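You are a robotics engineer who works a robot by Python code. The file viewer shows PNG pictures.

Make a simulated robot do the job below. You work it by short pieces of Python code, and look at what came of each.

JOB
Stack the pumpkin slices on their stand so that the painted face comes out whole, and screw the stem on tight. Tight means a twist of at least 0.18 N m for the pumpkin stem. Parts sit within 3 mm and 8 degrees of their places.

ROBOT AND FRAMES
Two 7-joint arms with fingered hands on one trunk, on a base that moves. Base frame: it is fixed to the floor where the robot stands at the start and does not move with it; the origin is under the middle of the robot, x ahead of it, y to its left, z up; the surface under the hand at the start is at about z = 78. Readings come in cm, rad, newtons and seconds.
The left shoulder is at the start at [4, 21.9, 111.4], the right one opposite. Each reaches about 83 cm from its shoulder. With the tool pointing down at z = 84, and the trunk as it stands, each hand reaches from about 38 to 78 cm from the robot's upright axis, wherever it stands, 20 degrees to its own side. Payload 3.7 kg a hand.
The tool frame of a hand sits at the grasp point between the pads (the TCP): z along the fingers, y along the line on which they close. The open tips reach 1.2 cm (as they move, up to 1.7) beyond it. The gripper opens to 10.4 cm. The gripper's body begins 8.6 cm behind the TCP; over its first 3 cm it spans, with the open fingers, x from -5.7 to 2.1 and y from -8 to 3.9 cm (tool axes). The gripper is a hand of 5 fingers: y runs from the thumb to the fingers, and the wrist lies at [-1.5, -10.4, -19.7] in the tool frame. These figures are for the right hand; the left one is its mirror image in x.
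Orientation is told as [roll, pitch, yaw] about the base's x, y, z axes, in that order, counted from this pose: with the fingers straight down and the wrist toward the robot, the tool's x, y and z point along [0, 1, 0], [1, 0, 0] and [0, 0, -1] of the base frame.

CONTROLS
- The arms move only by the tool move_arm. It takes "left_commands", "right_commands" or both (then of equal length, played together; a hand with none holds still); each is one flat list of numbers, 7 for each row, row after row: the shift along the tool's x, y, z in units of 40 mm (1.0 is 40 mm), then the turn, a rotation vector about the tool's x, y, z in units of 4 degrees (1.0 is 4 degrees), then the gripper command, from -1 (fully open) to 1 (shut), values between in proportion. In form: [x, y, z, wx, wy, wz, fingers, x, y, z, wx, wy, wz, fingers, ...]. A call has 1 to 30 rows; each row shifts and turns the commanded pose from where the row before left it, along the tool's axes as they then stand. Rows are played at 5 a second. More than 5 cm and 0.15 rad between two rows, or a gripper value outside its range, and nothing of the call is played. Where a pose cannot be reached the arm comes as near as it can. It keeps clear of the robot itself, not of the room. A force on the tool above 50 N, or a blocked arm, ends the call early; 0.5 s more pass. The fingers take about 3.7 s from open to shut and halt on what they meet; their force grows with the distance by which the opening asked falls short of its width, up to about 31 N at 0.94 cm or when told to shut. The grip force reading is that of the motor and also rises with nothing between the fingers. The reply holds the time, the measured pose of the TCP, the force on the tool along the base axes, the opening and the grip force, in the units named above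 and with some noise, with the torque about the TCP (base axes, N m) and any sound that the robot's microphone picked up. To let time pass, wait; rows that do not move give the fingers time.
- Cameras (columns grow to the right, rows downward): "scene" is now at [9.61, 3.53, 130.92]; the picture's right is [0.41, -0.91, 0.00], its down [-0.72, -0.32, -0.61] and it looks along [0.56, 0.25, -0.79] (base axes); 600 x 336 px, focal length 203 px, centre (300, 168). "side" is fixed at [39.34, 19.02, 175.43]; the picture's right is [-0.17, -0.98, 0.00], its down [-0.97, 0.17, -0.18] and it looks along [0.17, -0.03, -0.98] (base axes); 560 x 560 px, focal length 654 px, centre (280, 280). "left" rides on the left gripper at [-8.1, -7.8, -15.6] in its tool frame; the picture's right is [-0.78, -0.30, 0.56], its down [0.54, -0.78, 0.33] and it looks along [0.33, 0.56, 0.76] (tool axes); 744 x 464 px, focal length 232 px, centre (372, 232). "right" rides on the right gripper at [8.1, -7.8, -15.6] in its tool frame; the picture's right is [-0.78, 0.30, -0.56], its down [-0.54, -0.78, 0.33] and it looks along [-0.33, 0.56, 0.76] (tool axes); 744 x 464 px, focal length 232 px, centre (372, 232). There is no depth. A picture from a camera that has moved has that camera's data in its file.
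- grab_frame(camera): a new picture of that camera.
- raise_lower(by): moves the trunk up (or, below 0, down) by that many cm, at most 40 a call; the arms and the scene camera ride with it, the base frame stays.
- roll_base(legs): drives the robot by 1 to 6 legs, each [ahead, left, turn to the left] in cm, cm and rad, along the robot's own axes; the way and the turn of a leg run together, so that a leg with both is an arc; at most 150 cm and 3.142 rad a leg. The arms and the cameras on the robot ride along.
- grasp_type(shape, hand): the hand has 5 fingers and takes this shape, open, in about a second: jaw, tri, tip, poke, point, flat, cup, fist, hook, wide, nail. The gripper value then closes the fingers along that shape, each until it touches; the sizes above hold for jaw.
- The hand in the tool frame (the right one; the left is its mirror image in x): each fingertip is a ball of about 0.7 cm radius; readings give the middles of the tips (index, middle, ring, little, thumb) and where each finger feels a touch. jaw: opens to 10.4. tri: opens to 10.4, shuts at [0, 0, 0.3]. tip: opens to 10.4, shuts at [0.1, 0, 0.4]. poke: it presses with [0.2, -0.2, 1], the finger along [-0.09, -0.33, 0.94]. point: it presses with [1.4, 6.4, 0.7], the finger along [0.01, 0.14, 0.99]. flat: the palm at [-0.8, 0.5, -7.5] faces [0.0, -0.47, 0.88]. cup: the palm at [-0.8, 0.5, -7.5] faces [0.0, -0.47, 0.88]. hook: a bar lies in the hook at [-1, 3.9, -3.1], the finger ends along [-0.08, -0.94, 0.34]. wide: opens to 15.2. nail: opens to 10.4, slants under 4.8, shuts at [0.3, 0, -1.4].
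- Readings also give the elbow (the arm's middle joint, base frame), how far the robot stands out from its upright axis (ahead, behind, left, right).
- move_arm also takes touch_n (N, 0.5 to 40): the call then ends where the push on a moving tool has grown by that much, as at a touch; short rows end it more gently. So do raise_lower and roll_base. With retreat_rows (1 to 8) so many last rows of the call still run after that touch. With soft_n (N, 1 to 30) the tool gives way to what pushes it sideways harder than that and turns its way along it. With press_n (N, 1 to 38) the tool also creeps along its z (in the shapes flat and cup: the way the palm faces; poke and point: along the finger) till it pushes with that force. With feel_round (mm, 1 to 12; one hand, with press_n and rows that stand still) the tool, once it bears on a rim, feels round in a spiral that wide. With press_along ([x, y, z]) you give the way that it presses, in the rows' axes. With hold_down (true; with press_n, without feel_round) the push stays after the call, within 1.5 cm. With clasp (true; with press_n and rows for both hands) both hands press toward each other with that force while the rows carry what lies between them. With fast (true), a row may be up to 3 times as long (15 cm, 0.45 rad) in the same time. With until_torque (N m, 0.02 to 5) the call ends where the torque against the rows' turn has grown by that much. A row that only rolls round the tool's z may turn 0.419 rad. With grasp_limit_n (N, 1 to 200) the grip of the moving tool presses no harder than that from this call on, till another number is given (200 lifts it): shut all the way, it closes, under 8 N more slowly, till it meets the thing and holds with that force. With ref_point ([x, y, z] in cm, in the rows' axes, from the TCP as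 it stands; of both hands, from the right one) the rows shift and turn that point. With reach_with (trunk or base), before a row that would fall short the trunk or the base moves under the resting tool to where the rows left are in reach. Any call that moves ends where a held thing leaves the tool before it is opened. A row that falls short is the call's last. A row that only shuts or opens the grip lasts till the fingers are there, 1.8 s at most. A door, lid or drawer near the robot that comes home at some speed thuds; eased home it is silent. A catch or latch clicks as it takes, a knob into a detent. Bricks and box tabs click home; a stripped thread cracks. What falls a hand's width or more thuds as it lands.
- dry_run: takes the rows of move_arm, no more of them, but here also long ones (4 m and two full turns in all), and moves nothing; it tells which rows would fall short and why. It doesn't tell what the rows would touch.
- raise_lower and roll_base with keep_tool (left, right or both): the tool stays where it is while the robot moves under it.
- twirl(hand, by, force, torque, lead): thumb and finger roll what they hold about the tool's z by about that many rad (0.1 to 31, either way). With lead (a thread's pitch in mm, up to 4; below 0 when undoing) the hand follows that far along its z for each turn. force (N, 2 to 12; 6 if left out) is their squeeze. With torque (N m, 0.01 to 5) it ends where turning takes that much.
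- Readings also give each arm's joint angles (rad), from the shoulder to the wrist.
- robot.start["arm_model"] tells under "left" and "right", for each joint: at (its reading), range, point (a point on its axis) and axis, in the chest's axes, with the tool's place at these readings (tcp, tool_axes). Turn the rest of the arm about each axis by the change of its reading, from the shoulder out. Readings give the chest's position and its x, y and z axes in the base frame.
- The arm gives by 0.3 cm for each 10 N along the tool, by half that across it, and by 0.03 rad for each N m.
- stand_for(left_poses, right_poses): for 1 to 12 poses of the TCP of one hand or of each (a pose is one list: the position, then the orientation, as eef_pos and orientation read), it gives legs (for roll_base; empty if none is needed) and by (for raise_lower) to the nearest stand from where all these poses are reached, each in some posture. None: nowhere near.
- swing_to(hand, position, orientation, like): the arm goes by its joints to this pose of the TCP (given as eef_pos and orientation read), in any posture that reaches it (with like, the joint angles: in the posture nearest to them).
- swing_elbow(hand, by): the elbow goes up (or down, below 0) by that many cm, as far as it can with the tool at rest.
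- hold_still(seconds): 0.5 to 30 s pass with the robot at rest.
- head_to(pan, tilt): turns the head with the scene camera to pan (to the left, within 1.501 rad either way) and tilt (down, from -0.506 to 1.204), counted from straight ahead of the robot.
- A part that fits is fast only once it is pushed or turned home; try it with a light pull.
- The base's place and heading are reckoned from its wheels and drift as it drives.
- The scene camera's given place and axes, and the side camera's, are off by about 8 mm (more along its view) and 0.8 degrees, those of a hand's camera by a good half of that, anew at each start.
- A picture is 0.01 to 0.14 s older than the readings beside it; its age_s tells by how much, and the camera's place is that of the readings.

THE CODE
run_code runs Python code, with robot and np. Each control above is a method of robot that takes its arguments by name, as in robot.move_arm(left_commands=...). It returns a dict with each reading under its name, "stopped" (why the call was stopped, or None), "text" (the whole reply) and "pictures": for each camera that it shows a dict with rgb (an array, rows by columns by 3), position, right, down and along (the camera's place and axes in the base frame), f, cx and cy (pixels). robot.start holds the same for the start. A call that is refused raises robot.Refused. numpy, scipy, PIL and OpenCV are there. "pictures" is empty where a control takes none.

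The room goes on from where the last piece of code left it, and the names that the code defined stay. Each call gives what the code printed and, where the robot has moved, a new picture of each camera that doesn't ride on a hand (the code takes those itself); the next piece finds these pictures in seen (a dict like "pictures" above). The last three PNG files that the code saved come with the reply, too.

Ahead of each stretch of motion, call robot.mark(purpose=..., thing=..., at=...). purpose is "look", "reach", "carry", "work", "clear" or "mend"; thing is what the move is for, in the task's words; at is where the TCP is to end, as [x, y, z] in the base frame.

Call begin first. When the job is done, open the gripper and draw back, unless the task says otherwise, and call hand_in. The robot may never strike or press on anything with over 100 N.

Request:
begin()

```text
The code runs in /workdir/runs/start0.
t: 0.0
left_eef_pos: [35.86, 37.25, 105.82]
left_orientation: [-0.001, 0.002, 0.0]
left_contact_force: [-0.7, 0.3, 0.9]
left_torque: [0.01, 0.0, 0.03]
left_finger_gap: 10.35
left_grasp_force: 0.1
left_shape: jaw
left_fingertips: [[-0.61, 5.85, 0.31], [1.06, 5.94, 0.49], [2.79, 6.04, -0.04], [4.21, 5.72, -1.94], [0.03, -5.96, 0.22]]
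left_joint angles: [0.108, 1.475, 0.534, 2.227, 1.501, -1.614, 0.604]
left_elbow: [5.94, 53.39, 109.35]
right_eef_pos: [54.63, -5.83, 100.93]
right_orientation: [0.0, 0.003, 0.001]
right_contact_force: [0.5, -0.4, -0.2]
right_torque: [-0.01, 0.03, 0.03]
right_finger_gap: 10.36
right_grasp_force: 0.1
right_shape: jaw
right_fingertips: [[0.59, 5.9, 0.26], [-1.14, 5.85, 0.4], [-2.81, 5.87, 0.0], [-4.26, 5.75, -1.89], [-0.02, -5.84, 0.08]]
right_joint angles: [1.494, 0.41, -1.166, 1.693, -2.215, 1.696, -2.039]
right_elbow: [34.09, -32.69, 110.04]
trunk travel left (down, up): [-35.1, 12.0]
robot x, y, heading: [0.03, 0.16, -0.001]
stands out: [62.2, 37.3, 60.6, 39.8]
chest position: [0.15, 0.2, 111.4]
chest axes: [[1.0, 0.0, -0.0014], [0.0, 1.0, -0.0015], [0.0014, 0.0015, 1.0]]
head pan, tilt: [0.421, 0.909]
at 0 s; pictures: scene, side
```

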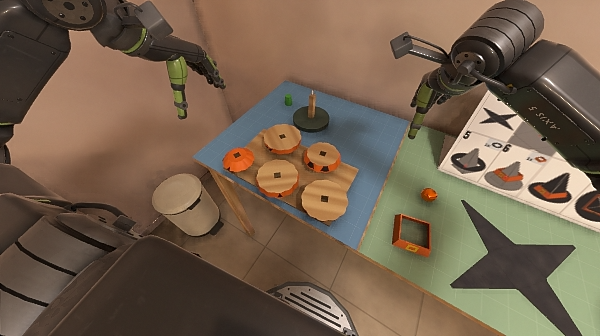

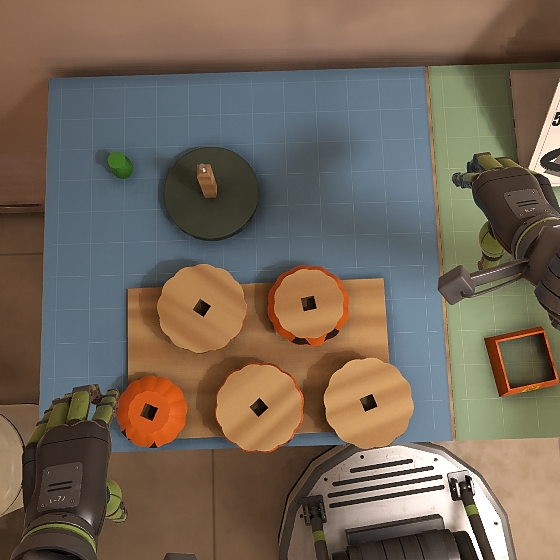

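```python
from PIL import Image
import cv2
print(robot.start.keys())
P0=robot.start['pictures']
for k,v in P0.items(): print(k,{a:b for a,b in v.items() if a!='rgb'})
def crop(p,box,s,name):
    im=Image.fromarray(p['rgb'] if isinstance(p,dict) else p).crop(box)
    im=im.resize((int(im.width*s),int(im.height*s)),Image.BICUBIC); im.save(name)
crop(P0['scene'],(190,70,390,250),6,'a.png')
crop(P0['side'],(90,130,430,470),3.5,'b.png')
r=robot.grab_frame(camera='left'); L0=r['pictures']['left']; print({a:b for a,b in L0.items() if a!='rgb'})
crop(L0,(0,0,744,464),2,'c.png')
print(robot.start['arm_model'])
```

```text
dict_keys(['stopped', 'text', 't', 'left_eef_pos', 'left_orientation', 'left_contact_force', 'left_torque', 'left_finger_gap', 'left_grasp_force', 'left_shape', 'left_fingertips', 'left_joint angles', 'left_elbow', 'right_eef_pos', 'right_orientation', 'right_contact_force', 'right_torque', 'right_finger_gap', 'right_grasp_force', 'right_shape', 'right_fingertips', 'right_joint angles', 'right_elbow', 'trunk travel left (down, up)', 'robot x, y, heading', 'stands out', 'chest position', 'chest axes', 'head pan, tilt', 'pictures', 'arm_model'])
scene {'position': array([  9.61,   3.53, 130.92]), 'right': array([ 4.089e-01, -9.126e-01,  8.000e-04]), 'down': array([-0.7213, -0.3238, -0.6123]), 'along': array([ 0.559 ,  0.2498, -0.7907]), 'f': 203.3, 'cx': 300.0, 'cy': 168.0, 'age_s': 0.091}
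right {'position': array([ 46.73,   2.25, 116.44]), 'right': array([ 0.2968, -0.7752,  0.5576]), 'down': array([-0.7772, -0.5354, -0.3306]), 'along': array([ 0.5549, -0.3352, -0.7615]), 'f': 232.0, 'cx': 372.0, 'cy': 232.0, 'age_s': 0.07}
left {'position': array([ 28.15,  29.14, 121.32]), 'right': array([-0.2969, -0.7764, -0.556 ]), 'down': array([-0.7769,  0.5349, -0.332 ]), 'along': array([ 0.5552,  0.3333, -0.7619]), 'f': 232.0, 'cx': 372.0, 'cy': 232.0, 'age_s': 0.076}
side {'position': array([ 39.34,  19.02, 175.43]), 'right': array([-0.1743, -0.9847,  0.    ]), 'down': array([-0.9695,  0.1716, -0.1751]), 'along': array([ 0.1724, -0.0305, -0.9846]), 'f': 653.5, 'cx': 280.0, 'cy': 280.0, 'age_s': 0.091}
{'position': array([ 28.15,  29.14, 121.32]), 'right': array([-0.2969, -0.7764, -0.556 ]), 'down': array([-0.7769,  0.5349, -0.332 ]), 'along': array([ 0.5552,  0.3333, -0.7619]), 'f': 232.0, 'cx': 372.0, 'cy': 232.0, 'age_s': 0.076}
{'left': {'at': [0.10734, 1.47568, 0.53372, 2.22652, 1.50151, -1.61495, 0.60476], 'range': [[-1.15192, 2.96706], [-0.40143, 2.56563], [-2.56563, 2.56563], [0.03491, 2.51327], [-2.86234, 2.86234], [-2.00713, 2.00713], [-3.00197, 3.00197]], 'point': [[3.85, 14.89, 0.09], [3.85, 21.75, 0.1], [3.94, 31.22, -0.79], [5.78, 53.42, -1.66], [12.66, 49.72, 3.89], [25.17, 38.38, 14.44], [28.49, 38.39, 10.05]], 'axis': [[0.0, -1.0, -0.0015], [0.9941, -0.0002, 0.1085], [-0.0103, -0.9956, 0.093], [0.5988, -0.0806, -0.7969], [-0.6284, 0.5695, -0.5298], [-0.4539, -0.8216, -0.3448], [-0.6033, -0.0014, 0.7975]], 'slides': [False, False, False, False, False, False, False], 'tcp': [35.65, 36.92, -5.27], 'tool_axes': [[0.0006, 1.0, 0.0022], [1.0, -0.0006, 0.0018], [0.0018, 0.0022, -1.0]]}, 'right': {'at': [1.49365, 0.40998, -1.16658, 1.6921, -2.21517, 1.69629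, -2.03872], 'range': [[-1.15192, 2.96706], [-0.40143, 2.56563], [-2.56563, 2.56563], [0.03491, 2.51327], [-2.86234, 2.86234], [-2.00713, 2.00713], [-3.00197, 3.00197]], 'point': [[3.85, -15.23, 0.04], [3.85, -22.08, 0.03], [12.55, -25.87, -0.64], [33.65, -33.04, -1.46], [38.2, -25.33, 1.97], [43.8, -7.72, 9.37], [47.12, -7.71, 4.98]], 'axis': [[0.0, -1.0, -0.0015], [-0.0757, 0.0015, -0.9971], [0.9145, -0.3985, -0.0701], [-0.0867, -0.3622, 0.9281], [0.2816, 0.8847, 0.3715], [-0.7119, 0.4523, -0.5373], [0.6031, 0.0016, -0.7976]], 'slides': [False, False, False, False, False, False, False], 'tcp': [54.28, -6.18, -10.34], 'tool_axes': [[0.0002, 1.0, 0.0022], [1.0, -0.0002, 0.0016], [0.0016, 0.0022, -1.0]]}}
at 0 s; pictures: a.png, b.png, c.png
```

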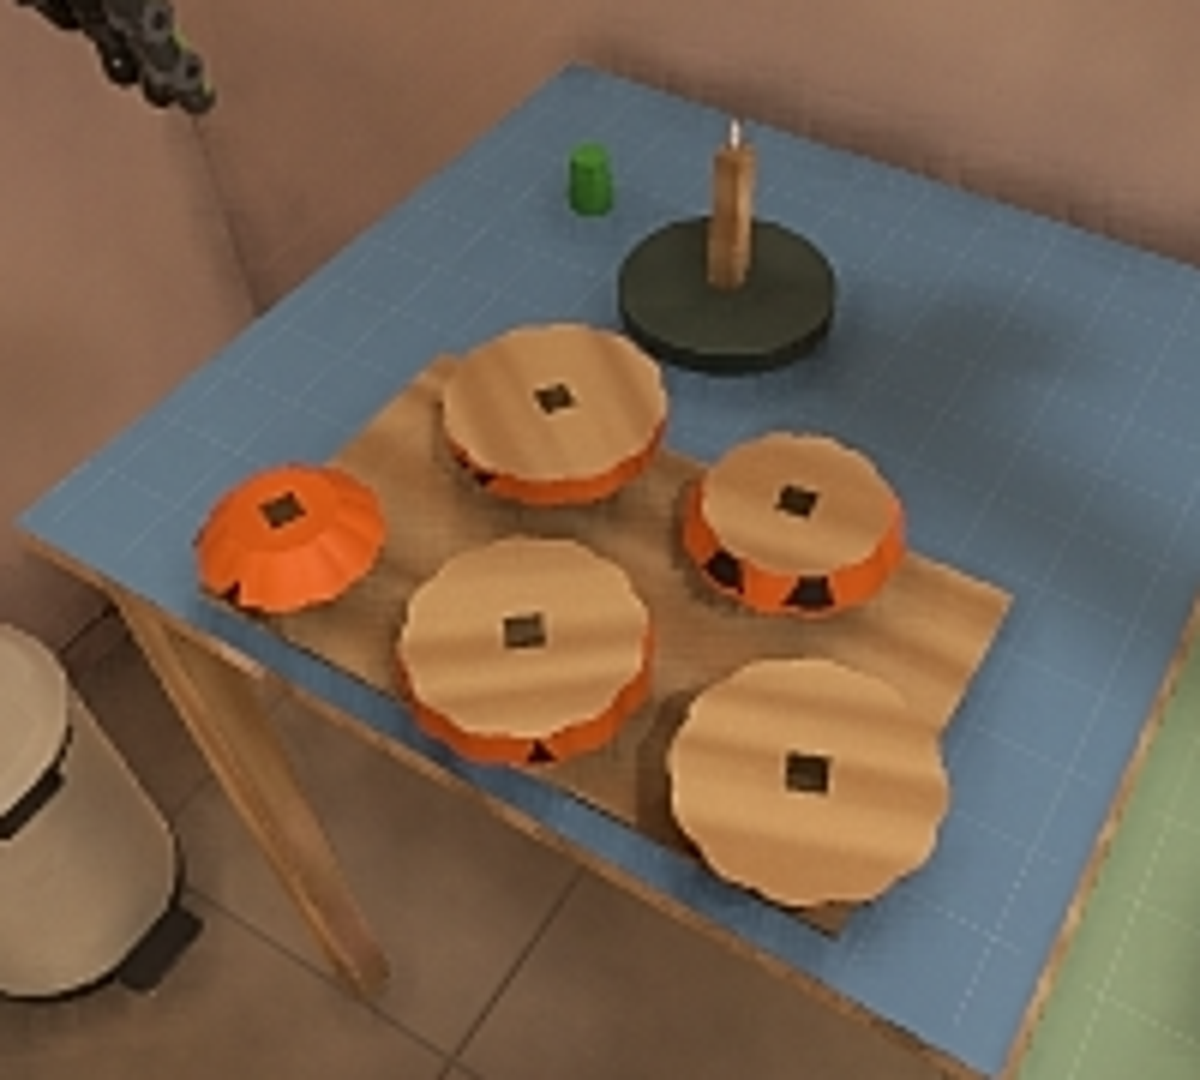

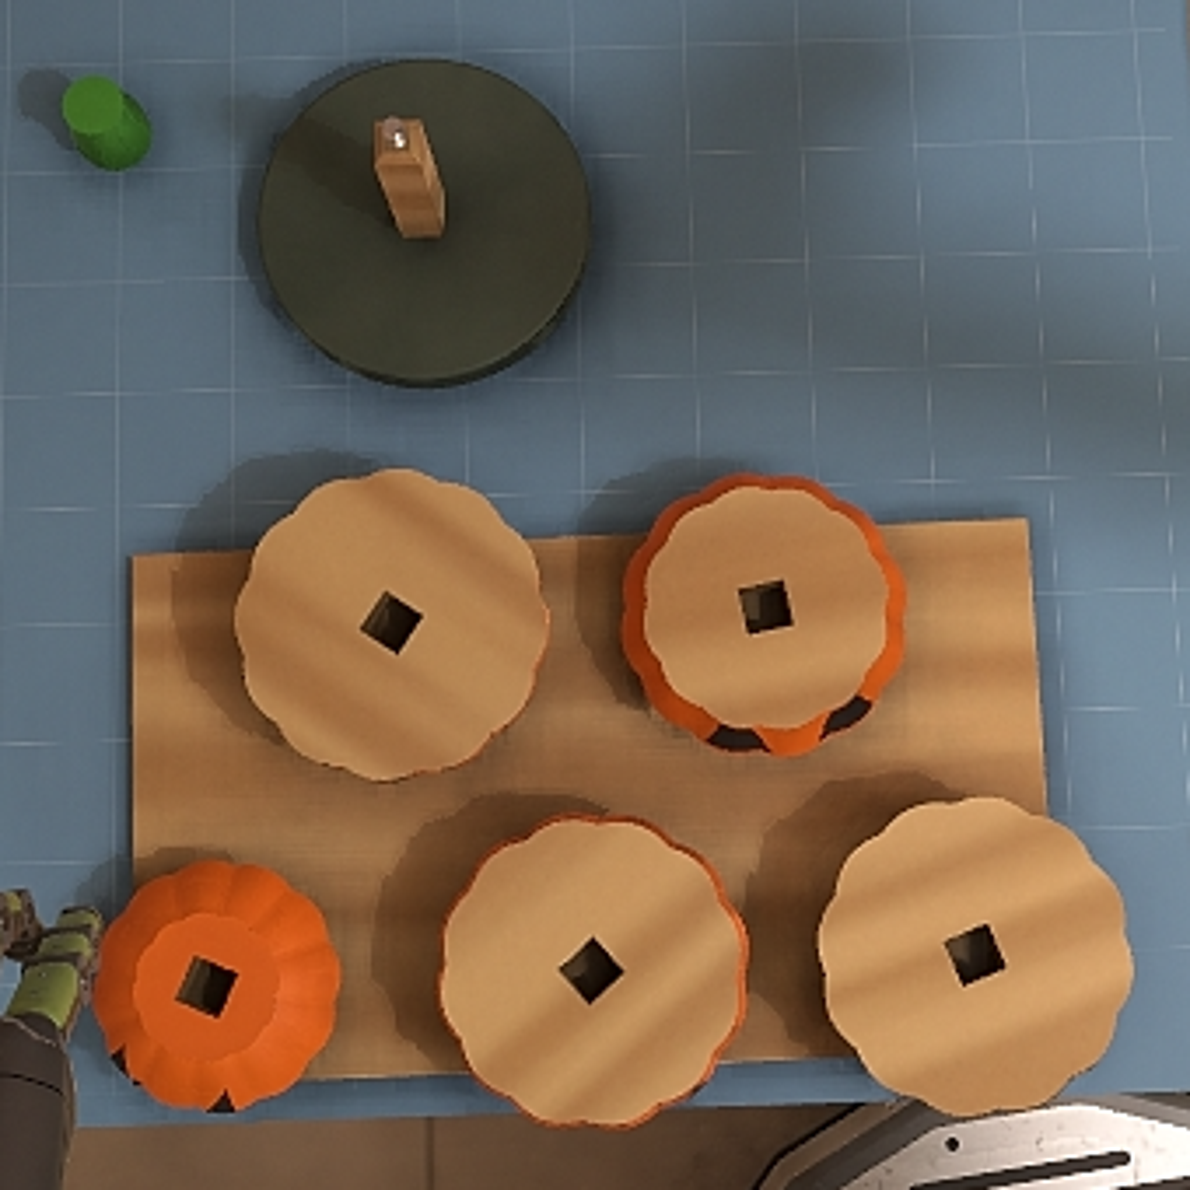

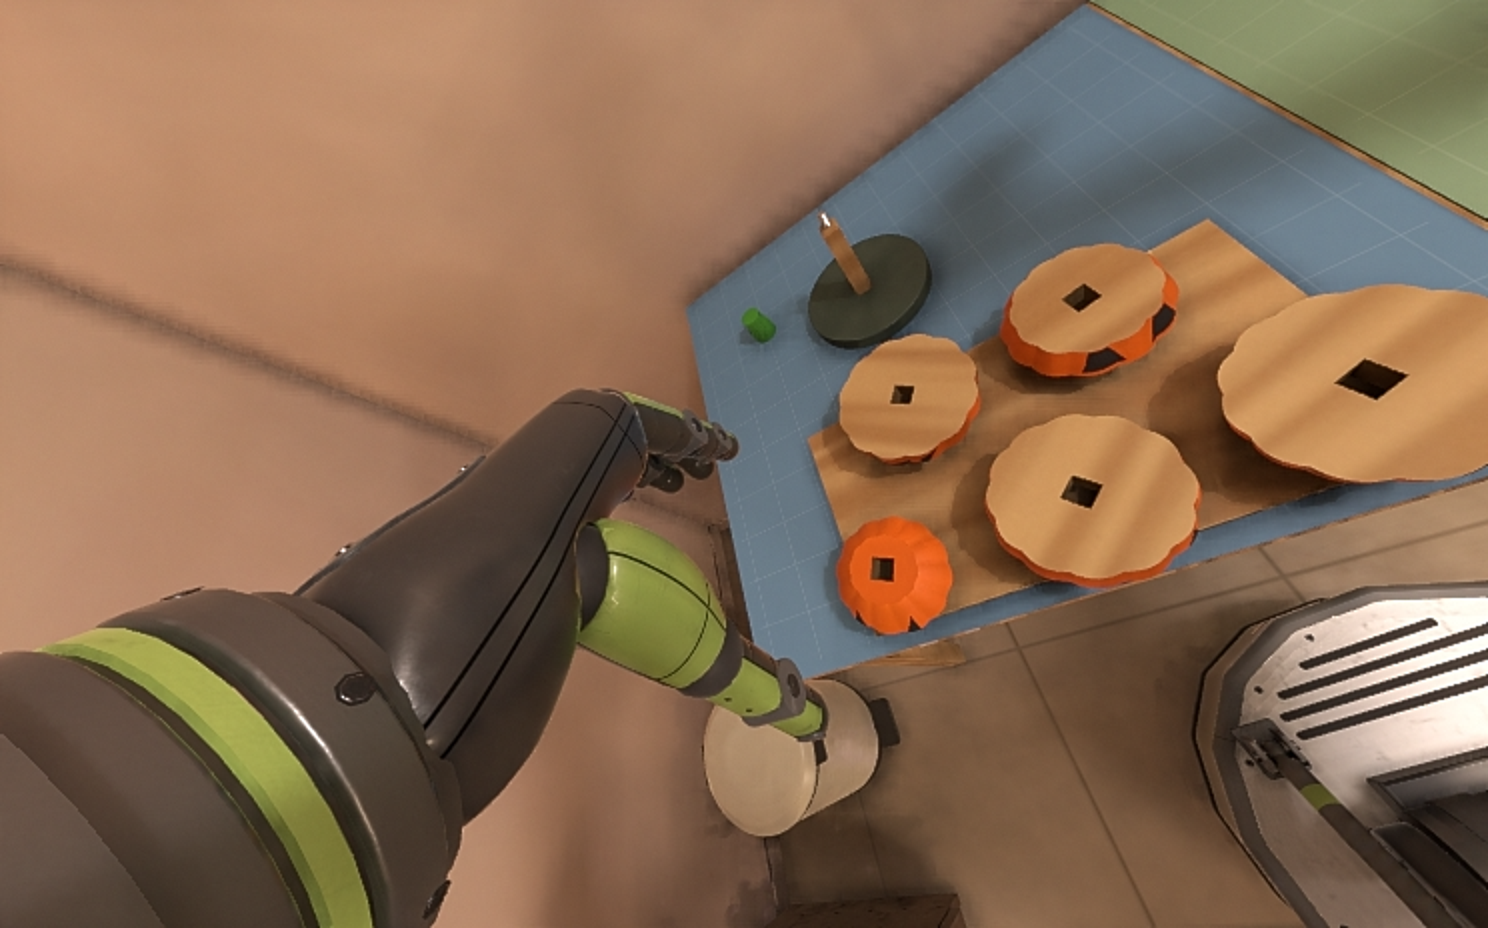

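```python
def avg(cam,n=6):
    ps=[robot.grab_frame(camera=cam)['pictures'][cam] for _ in range(n)]
    p=dict(ps[-1]); p['rgb']=np.clip(np.mean([q['rgb'].astype(float) for q in ps],0)+.5,0,255).astype(np.uint8)
    for k in ['position','right','down','along']: p[k]=np.mean([q[k] for q in ps],0)
    return p
A0={c:avg(c) for c in ['scene','side','left','right']}
crop(A0['right'],(0,0,744,464),2,'a.png')
crop(A0['left'],(350,80,744,340),4,'b.png')
crop(A0['scene'],(210,110,370,240),8,'c.png')
```

```text
at 0 s; pictures: a.png, b.png, c.png
```

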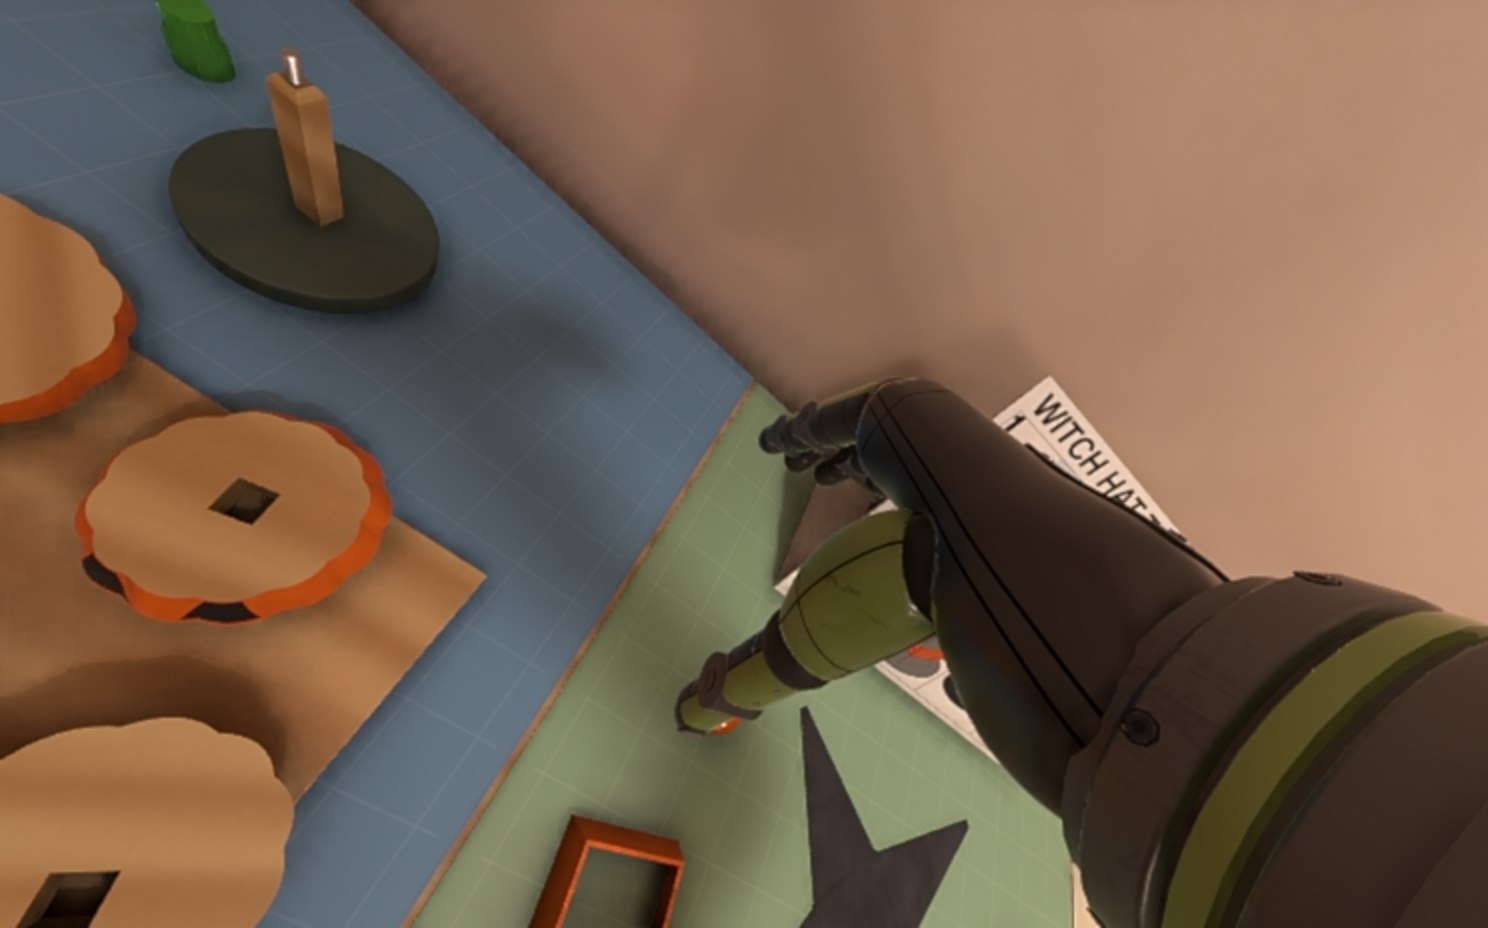

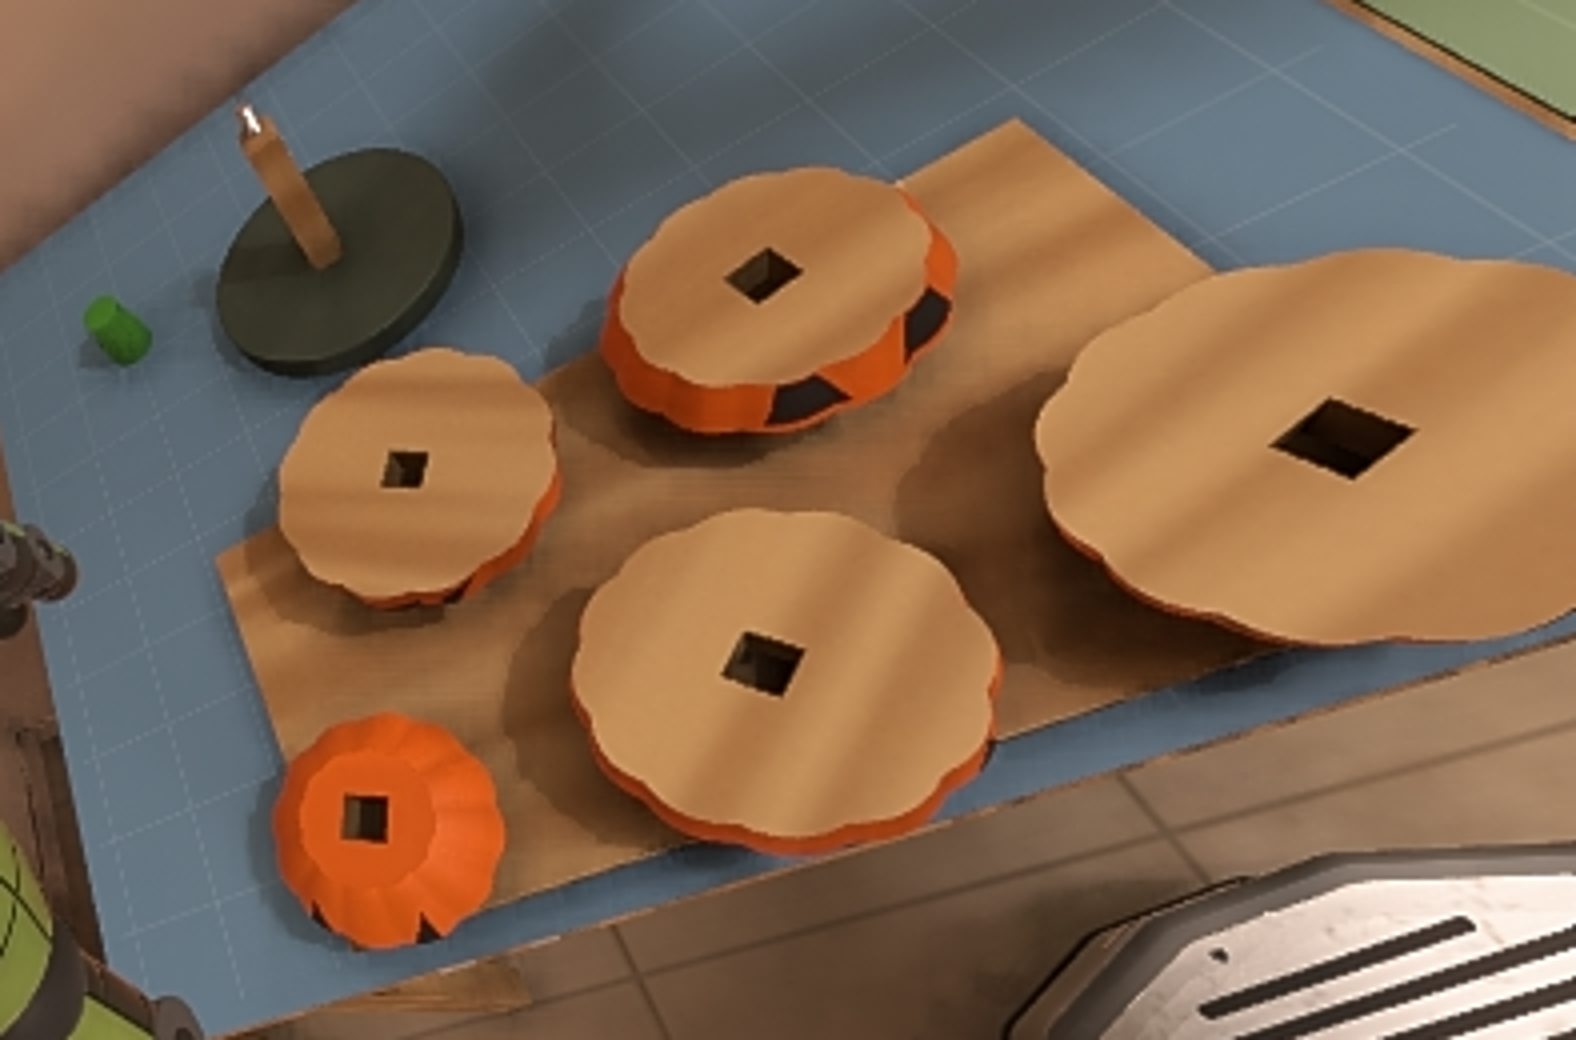

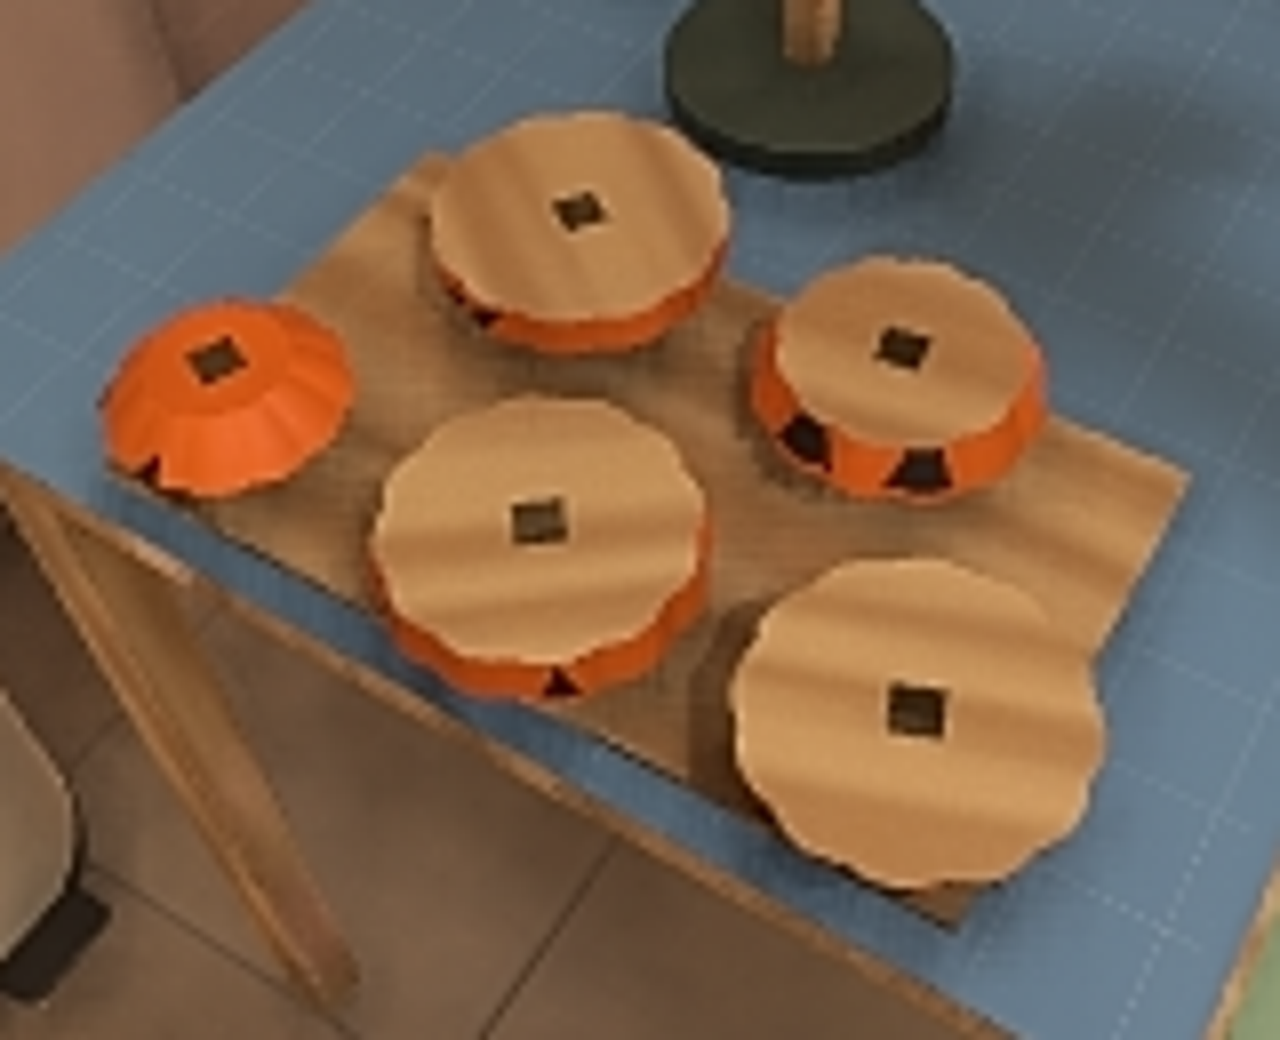

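```python
def ray(p,u,v):
    d=p['along']+p['right']*(u-p['cx'])/p['f']+p['down']*(v-p['cy'])/p['f']
    return np.array(p['position'],float),d/np.linalg.norm(d)
def proj(p,X):
    X=np.asarray(X,float)-p['position']
    z=X@p['along']
    return np.stack([p['cx']+p['f']*(X@p['right'])/z,p['cy']+p['f']*(X@p['down'])/z],-1)
def onz(p,u,v,z):
    o,d=ray(p,u,v); return o+d*(z-o[2])/d[2]
def tri(obs):
    M=np.zeros((3,3));b=np.zeros(3)
    for p,u,v in obs:
        o,d=ray(p,u,v);Q=np.eye(3)-np.outer(d,d);M+=Q;b+=Q@o
    X=np.linalg.solve(M,b)
    return X,[np.round(proj(p,X)-[u,v],1) for p,u,v in obs]
sd=lambda u,v:(90+u/3.5,130+v/3.5)
lf=lambda u,v:(350+u/4,80+v/4)
sc=lambda u,v:(210+u/8,110+v/8)
sc6=lambda u,v:(190+u/6,70+v/6)
rt=lambda u,v:(u/2,v/2)
OB={'A':dict(side=sd(391,622),left=lf(405,469),scene=sc(580,211)),
'B':dict(side=sd(766,606),left=lf(764,275),scene=sc(903,348),right=rt(244,501)),
'C':dict(side=sd(207,986),left=lf(365,819),scene=sc(216,359)),
'D':dict(side=sd(591,970),left=lf(764,664),scene=sc(540,521)),
'E':dict(side=sd(975,954),left=lf(1343,438),scene=sc(917,710)),
'bFR':dict(side=sd(1027,518),left=lf(1016,117),scene=sc(1190,474),right=rt(487,576)),
'bFL':dict(side=sd(133,556),left=lf(215,557),scene=sc(432,152)),
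'stud':dict(side=sd(393,127),left=lf(245,108),scene=sc6(735,120),right=rt(289,54)),
'stem':dict(side=sd(93,104),left=lf(103,316),scene=sc6(590,155)),
}
for k,o in OB.items():
    X,e=tri([(A0[c],*uv) for c,uv in o.items()]); print(k,X.round(2),e)
crop(A0['side'],(140,130,280,250),9,'a.png')
crop(A0['right'],(60,0,240,170),7,'b.png')
crop(A0['scene'],(270,80,340,140),16,'c.png')
```

```text
A [52.87 28.56 83.37] [array([-4.6,  5. ]), array([-1.6, -3. ]), array([2. , 1.2])]
B [51.04 13.47 83.36] [array([-4.7,  3.8]), array([-0.3, -3.2]), array([2.3, 1.7]), array([-1.9, -3.1])]
C [39.65 37.58 83.77] [array([-2.6,  6.1]), array([-2.3, -3.4]), array([1.9, 0.7])]
D [37.87 22.7  83.84] [array([-3.3,  4.5]), array([-1.6, -3.5]), array([1.5, 0.7])]
E [36.12  7.84 83.83] [array([-4.6,  2.6]), array([-0. , -3.6]), array([1.7, 1. ])]
bFR [53.61  1.51 78.61] [array([-5.4,  2.8]), array([ 1.1, -3.4]), array([2.7, 1.7]), array([-1.9, -2.6])]
bFL [58.32 39.6  78.18] [array([-4.5,  5.5]), array([-1.6, -2.6]), array([2. , 1.1])]
stud [70.9  25.1  90.82] [array([-7.,  5.]), array([-1.6, -3.4]), array([2.7, 2.1]), array([-0.5, -2. ])]
stem [77.77 38.41 80.95] [array([-6.7,  5.6]), array([-1.8, -3.3]), array([2.2, 1.9])]
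at 0 s; pictures: a.png, b.png, c.png
```

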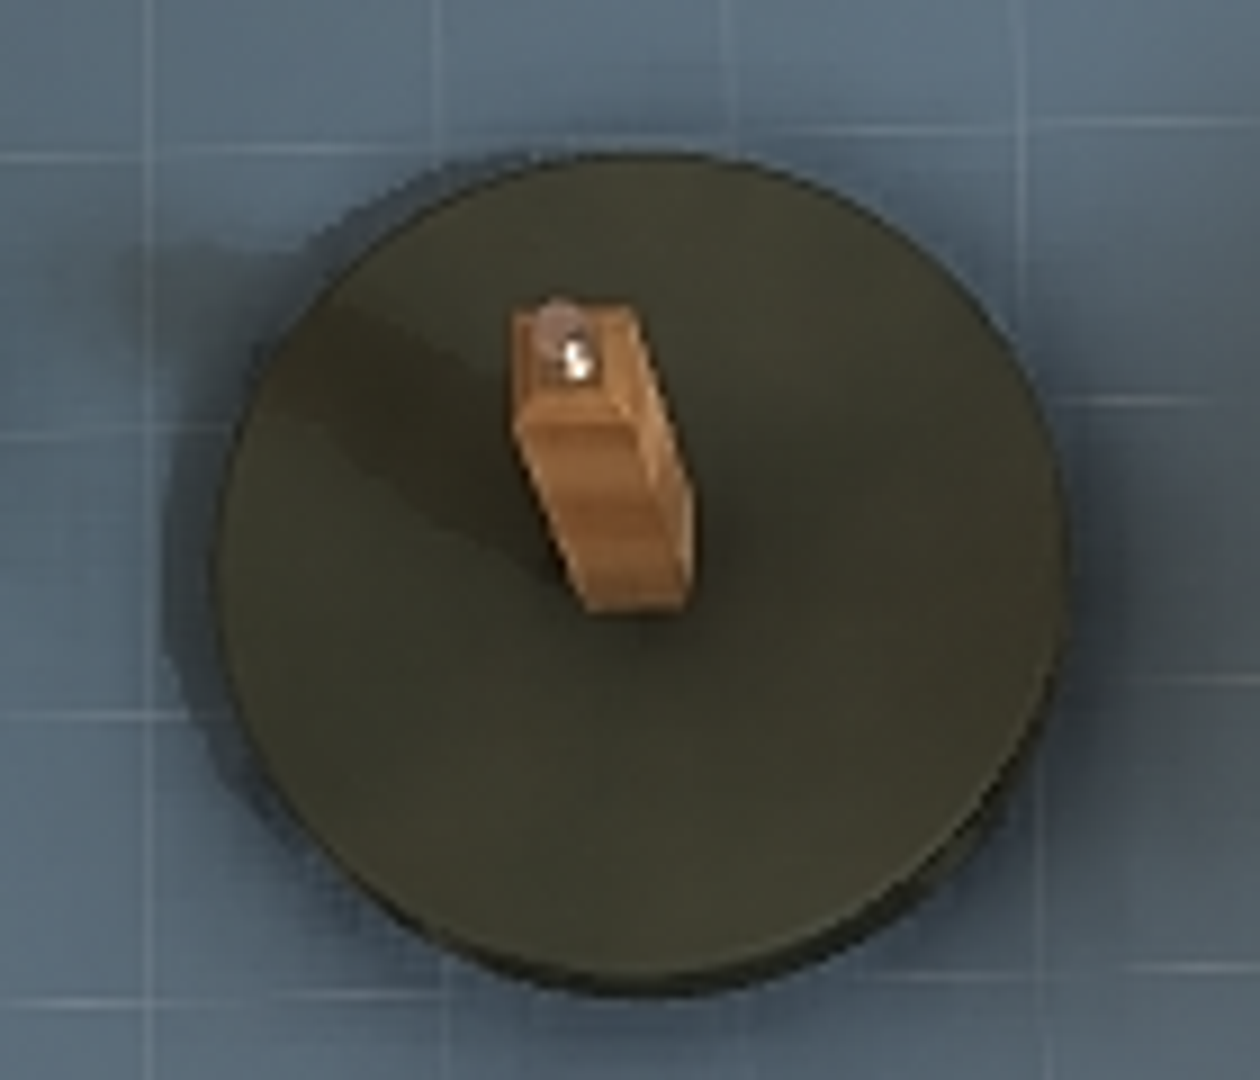

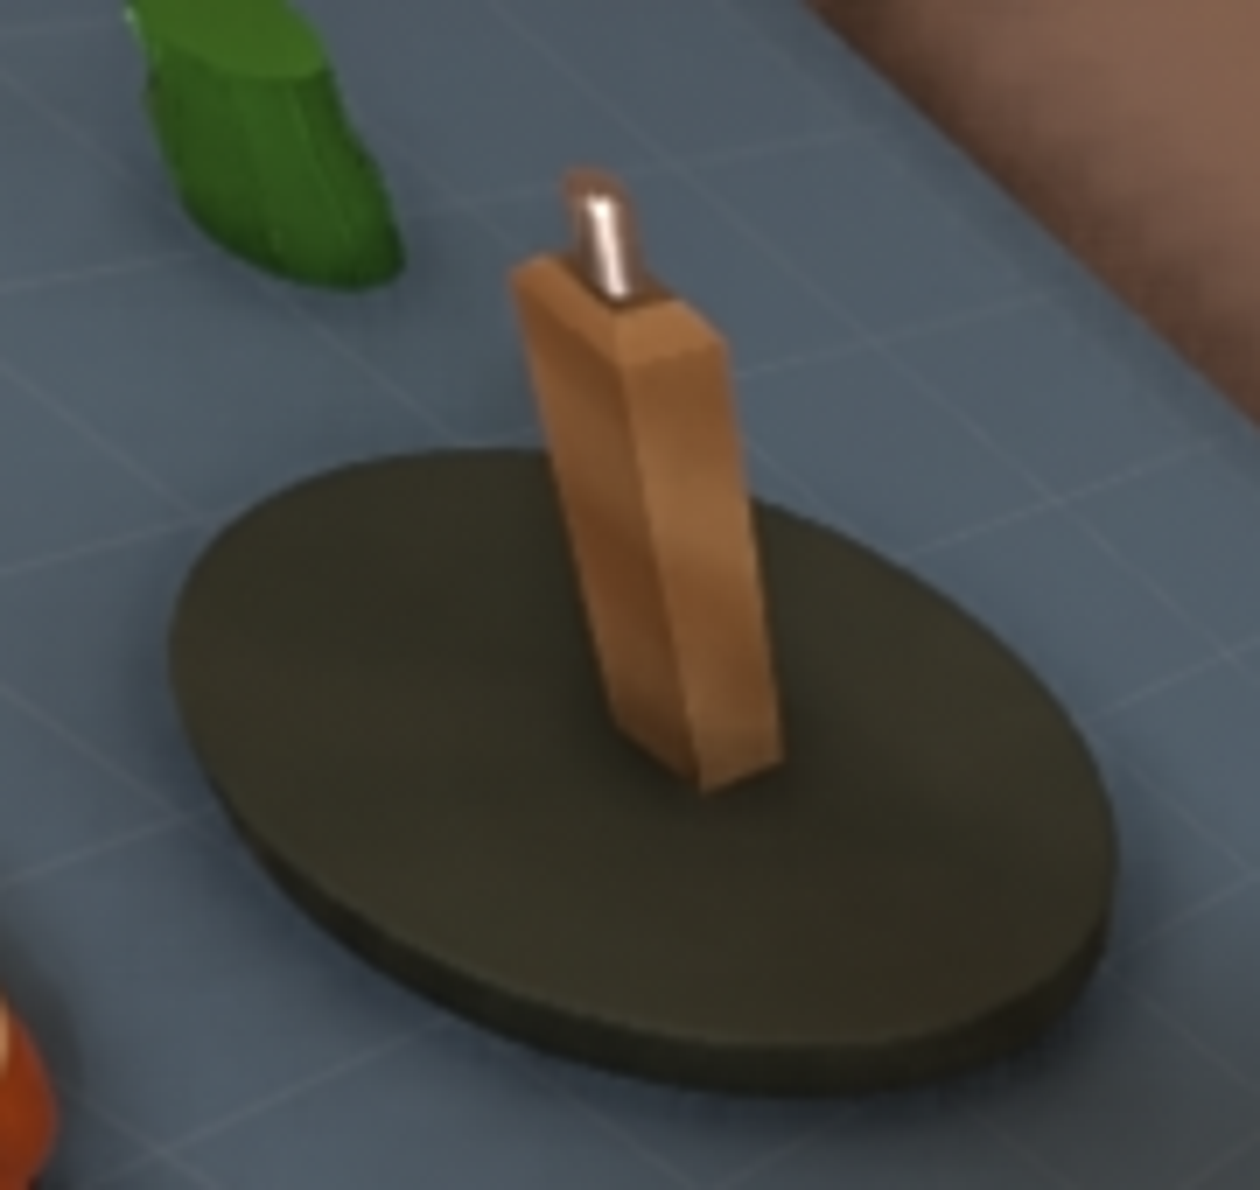

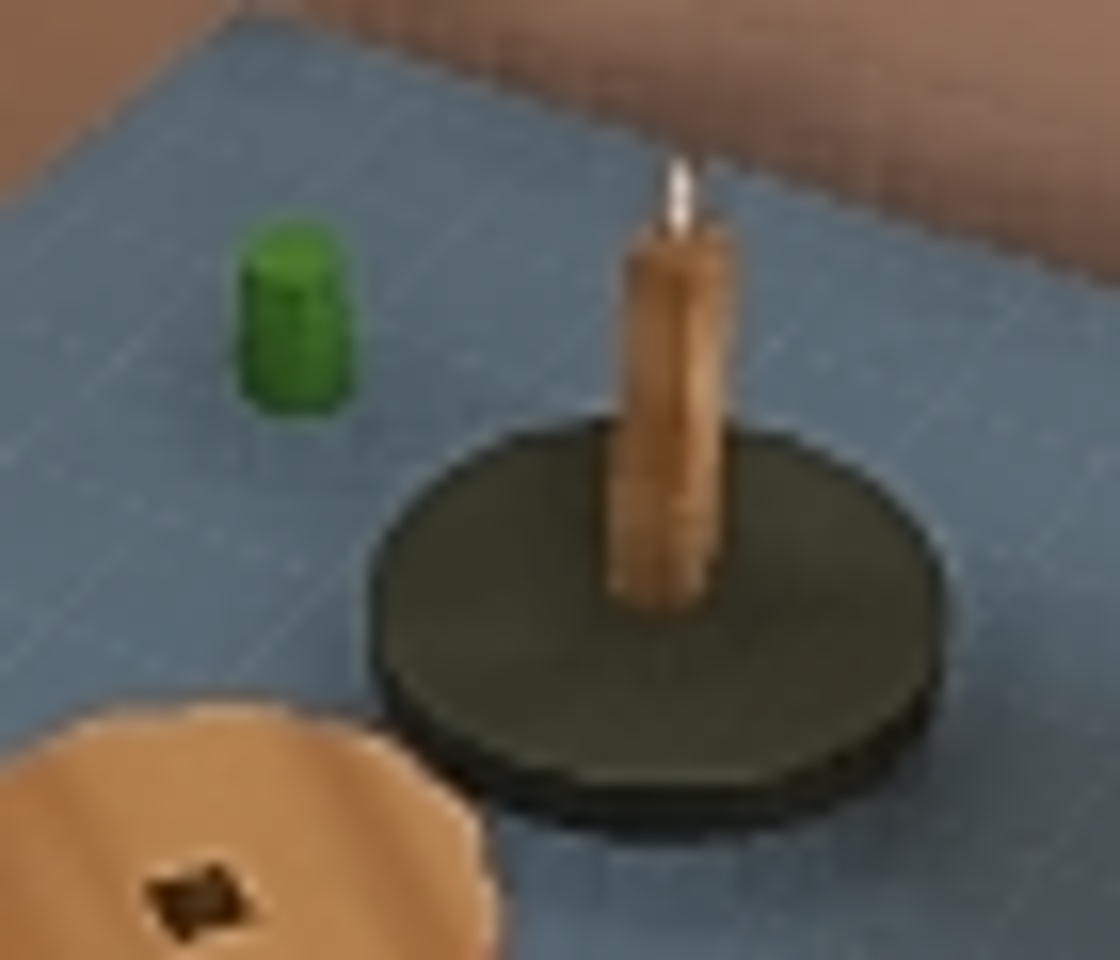

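```python
from scipy.optimize import least_squares
from scipy.spatial.transform import Rotation as Ro
from scipy.ndimage import map_coordinates, gaussian_filter
def quad(p,uv,rad):
    # subpixel outline of dark hole around uv
    g=p['rgb'][...,0].astype(float)
    pts=[]
    for a in np.linspace(0,2*np.pi,180,endpoint=False):
        t=np.arange(0,rad,0.05)
        x=uv[0]+t*np.cos(a);y=uv[1]+t*np.sin(a)
        s=map_coordinates(g,[y-.5,x-.5],order=1)
        hi=s[-20:].mean()
        i0=np.where(s<0.72*hi)[0]
        if len(i0)==0: continue
        i0=i0[-1]
        lo=s[max(0,i0-35):max(1,i0-20)].mean()
        i=np.where(s<(hi+lo)/2)[0][-1]
        pts.append((x[i],y[i]))
    return np.array(pts)
HP={}
for k in 'ABCDE':
    for c,uv in OB[k].items():
        rad={'side':13,'scene':7,'left':{'A':11,'B':14,'C':11,'D':16,'E':24}[k],'right':24}[c]
        HP[k,c]=quad(A0[c],uv,rad)
def corr(p,d):
    R=np.stack([p['right'],p['down'],p['along']],1)
    U,_,Vt=np.linalg.svd(R);R=U@Vt
    q=dict(p);q['position']=p['position']+R@d[:3]
    R2=R@Ro.from_rotvec(d[3:6]).as_matrix()
    q['right'],q['down'],q['along']=R2.T
    return q
def onzN(p,uv,z):
    uv=np.asarray(uv,float)
    d=p['along']+np.outer((uv[:,0]-p['cx'])/p['f'],p['right'])+np.outer((uv[:,1]-p['cy'])/p['f'],p['down'])
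    t=(z-p['position'][2])/d[:,2]
    return p['position']+d*t[:,None],t/p['f']
def sqres(X,c,yaw,h):
    d=X[:,:2]-c
    a=d@[np.cos(yaw),np.sin(yaw)];b=d@[-np.sin(yaw),np.cos(yaw)]
    return np.maximum(abs(a),abs(b))-h
for (k,c),pts in HP.items():
    X,_=onzN(A0[c],pts,83.6)
    best=min((least_squares(lambda q:sqres(X,q[:2],q[2],q[3]),[*X.mean(0)[:2],y0,.9]) for y0 in (-.5,0,.5)),key=lambda s:s.cost)
    q=best.x;print(k,c,q[:2].round(2),round((np.degrees(q[2])+45)%90-45,1),round(2*q[3],2),np.std(best.fun).round(3))
# fingertip views
def Rtool(o):
    return Ro.from_euler('xyz',o).as_matrix()@np.array([[0,1,0],[1,0,0],[0,0,-1.]]).T
def tips(r,h):
    return np.array(r[h+'_eef_pos'])+np.array(r[h+'_fingertips'])@Rtool(r[h+'_orientation']).T
from PIL import ImageDraw
def show(p,box,s,name,pts=(),lines=(),save=True):
    im=Image.fromarray(p['rgb']).crop(box); im=im.resize((int(im.width*s),int(im.height*s)),Image.BICUBIC)
    d=ImageDraw.Draw(im)
    for X in pts:
        u,v=(proj(p,X)-box[:2])*s; d.ellipse([u-3,v-3,u+3,v+3],outline=(0,255,255))
    for L in lines:
        uv=(proj(p,L)-box[:2])*s; d.line([tuple(a) for a in uv],fill=(0,255,255))
    if save: im.save(name)
    return im
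def mont(ims,name):
    W=sum(i.width for i in ims);H=max(i.height for i in ims);m=Image.new('RGB',(W,H));x=0
    for i in ims: m.paste(i,(x,0));x+=i.width
    m.save(name)
S=robot.start
mont([show(A0['side'],(20,370,150,540),5,'',tips(S,'left'),save=False),show(A0['side'],(430,130,560,300),5,'',tips(S,'right'),save=False)],'a.png')
mont([show(A0['scene'],(150,40,240,130),8,'',tips(S,'left'),save=False),show(A0['scene'],(390,60,480,150),8,'',tips(S,'right'),save=False)],'b.png')
mont([show(A0['left'],(290,180,450,400),4,'',tips(S,'left'),save=False),show(A0['right'],(310,180,470,400),4,'',tips(S,'right'),save=False)],'c.png')
```

```text
A side [53.4  27.78] -42.9 1.85 0.01
A left [51.97 28.66] -41.1 1.76 0.02
A scene [52.85 29.29] -41.5 1.73 0.041
B side [51.38 12.75] 2.2 1.87 0.015
B left [50.39 13.91] 3.7 1.8 0.014
B scene [51.15 14.31] 1.8 1.76 0.036
B right [50.83 13.02] 3.4 1.86 0.009
C side [40.38 37.17] -32.4 1.87 0.016
C left [39.08 37.52] -31.2 1.81 0.017
C scene [39.68 38.28] -32.0 1.75 0.037
D side [38.34 22.14] 32.4 1.83 0.013
D left [37.47 22.81] 34.1 1.82 0.016
D scene [37.97 23.3 ] 32.1 1.85 0.032
E side [36.33  7.13] 12.6 1.87 0.016
E left [35.84  8.02] 13.6 1.83 0.013
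E scene [36.31  8.36] 16.6 1.82 0.023
at 0 s; pictures: a.png, b.png, c.png
```

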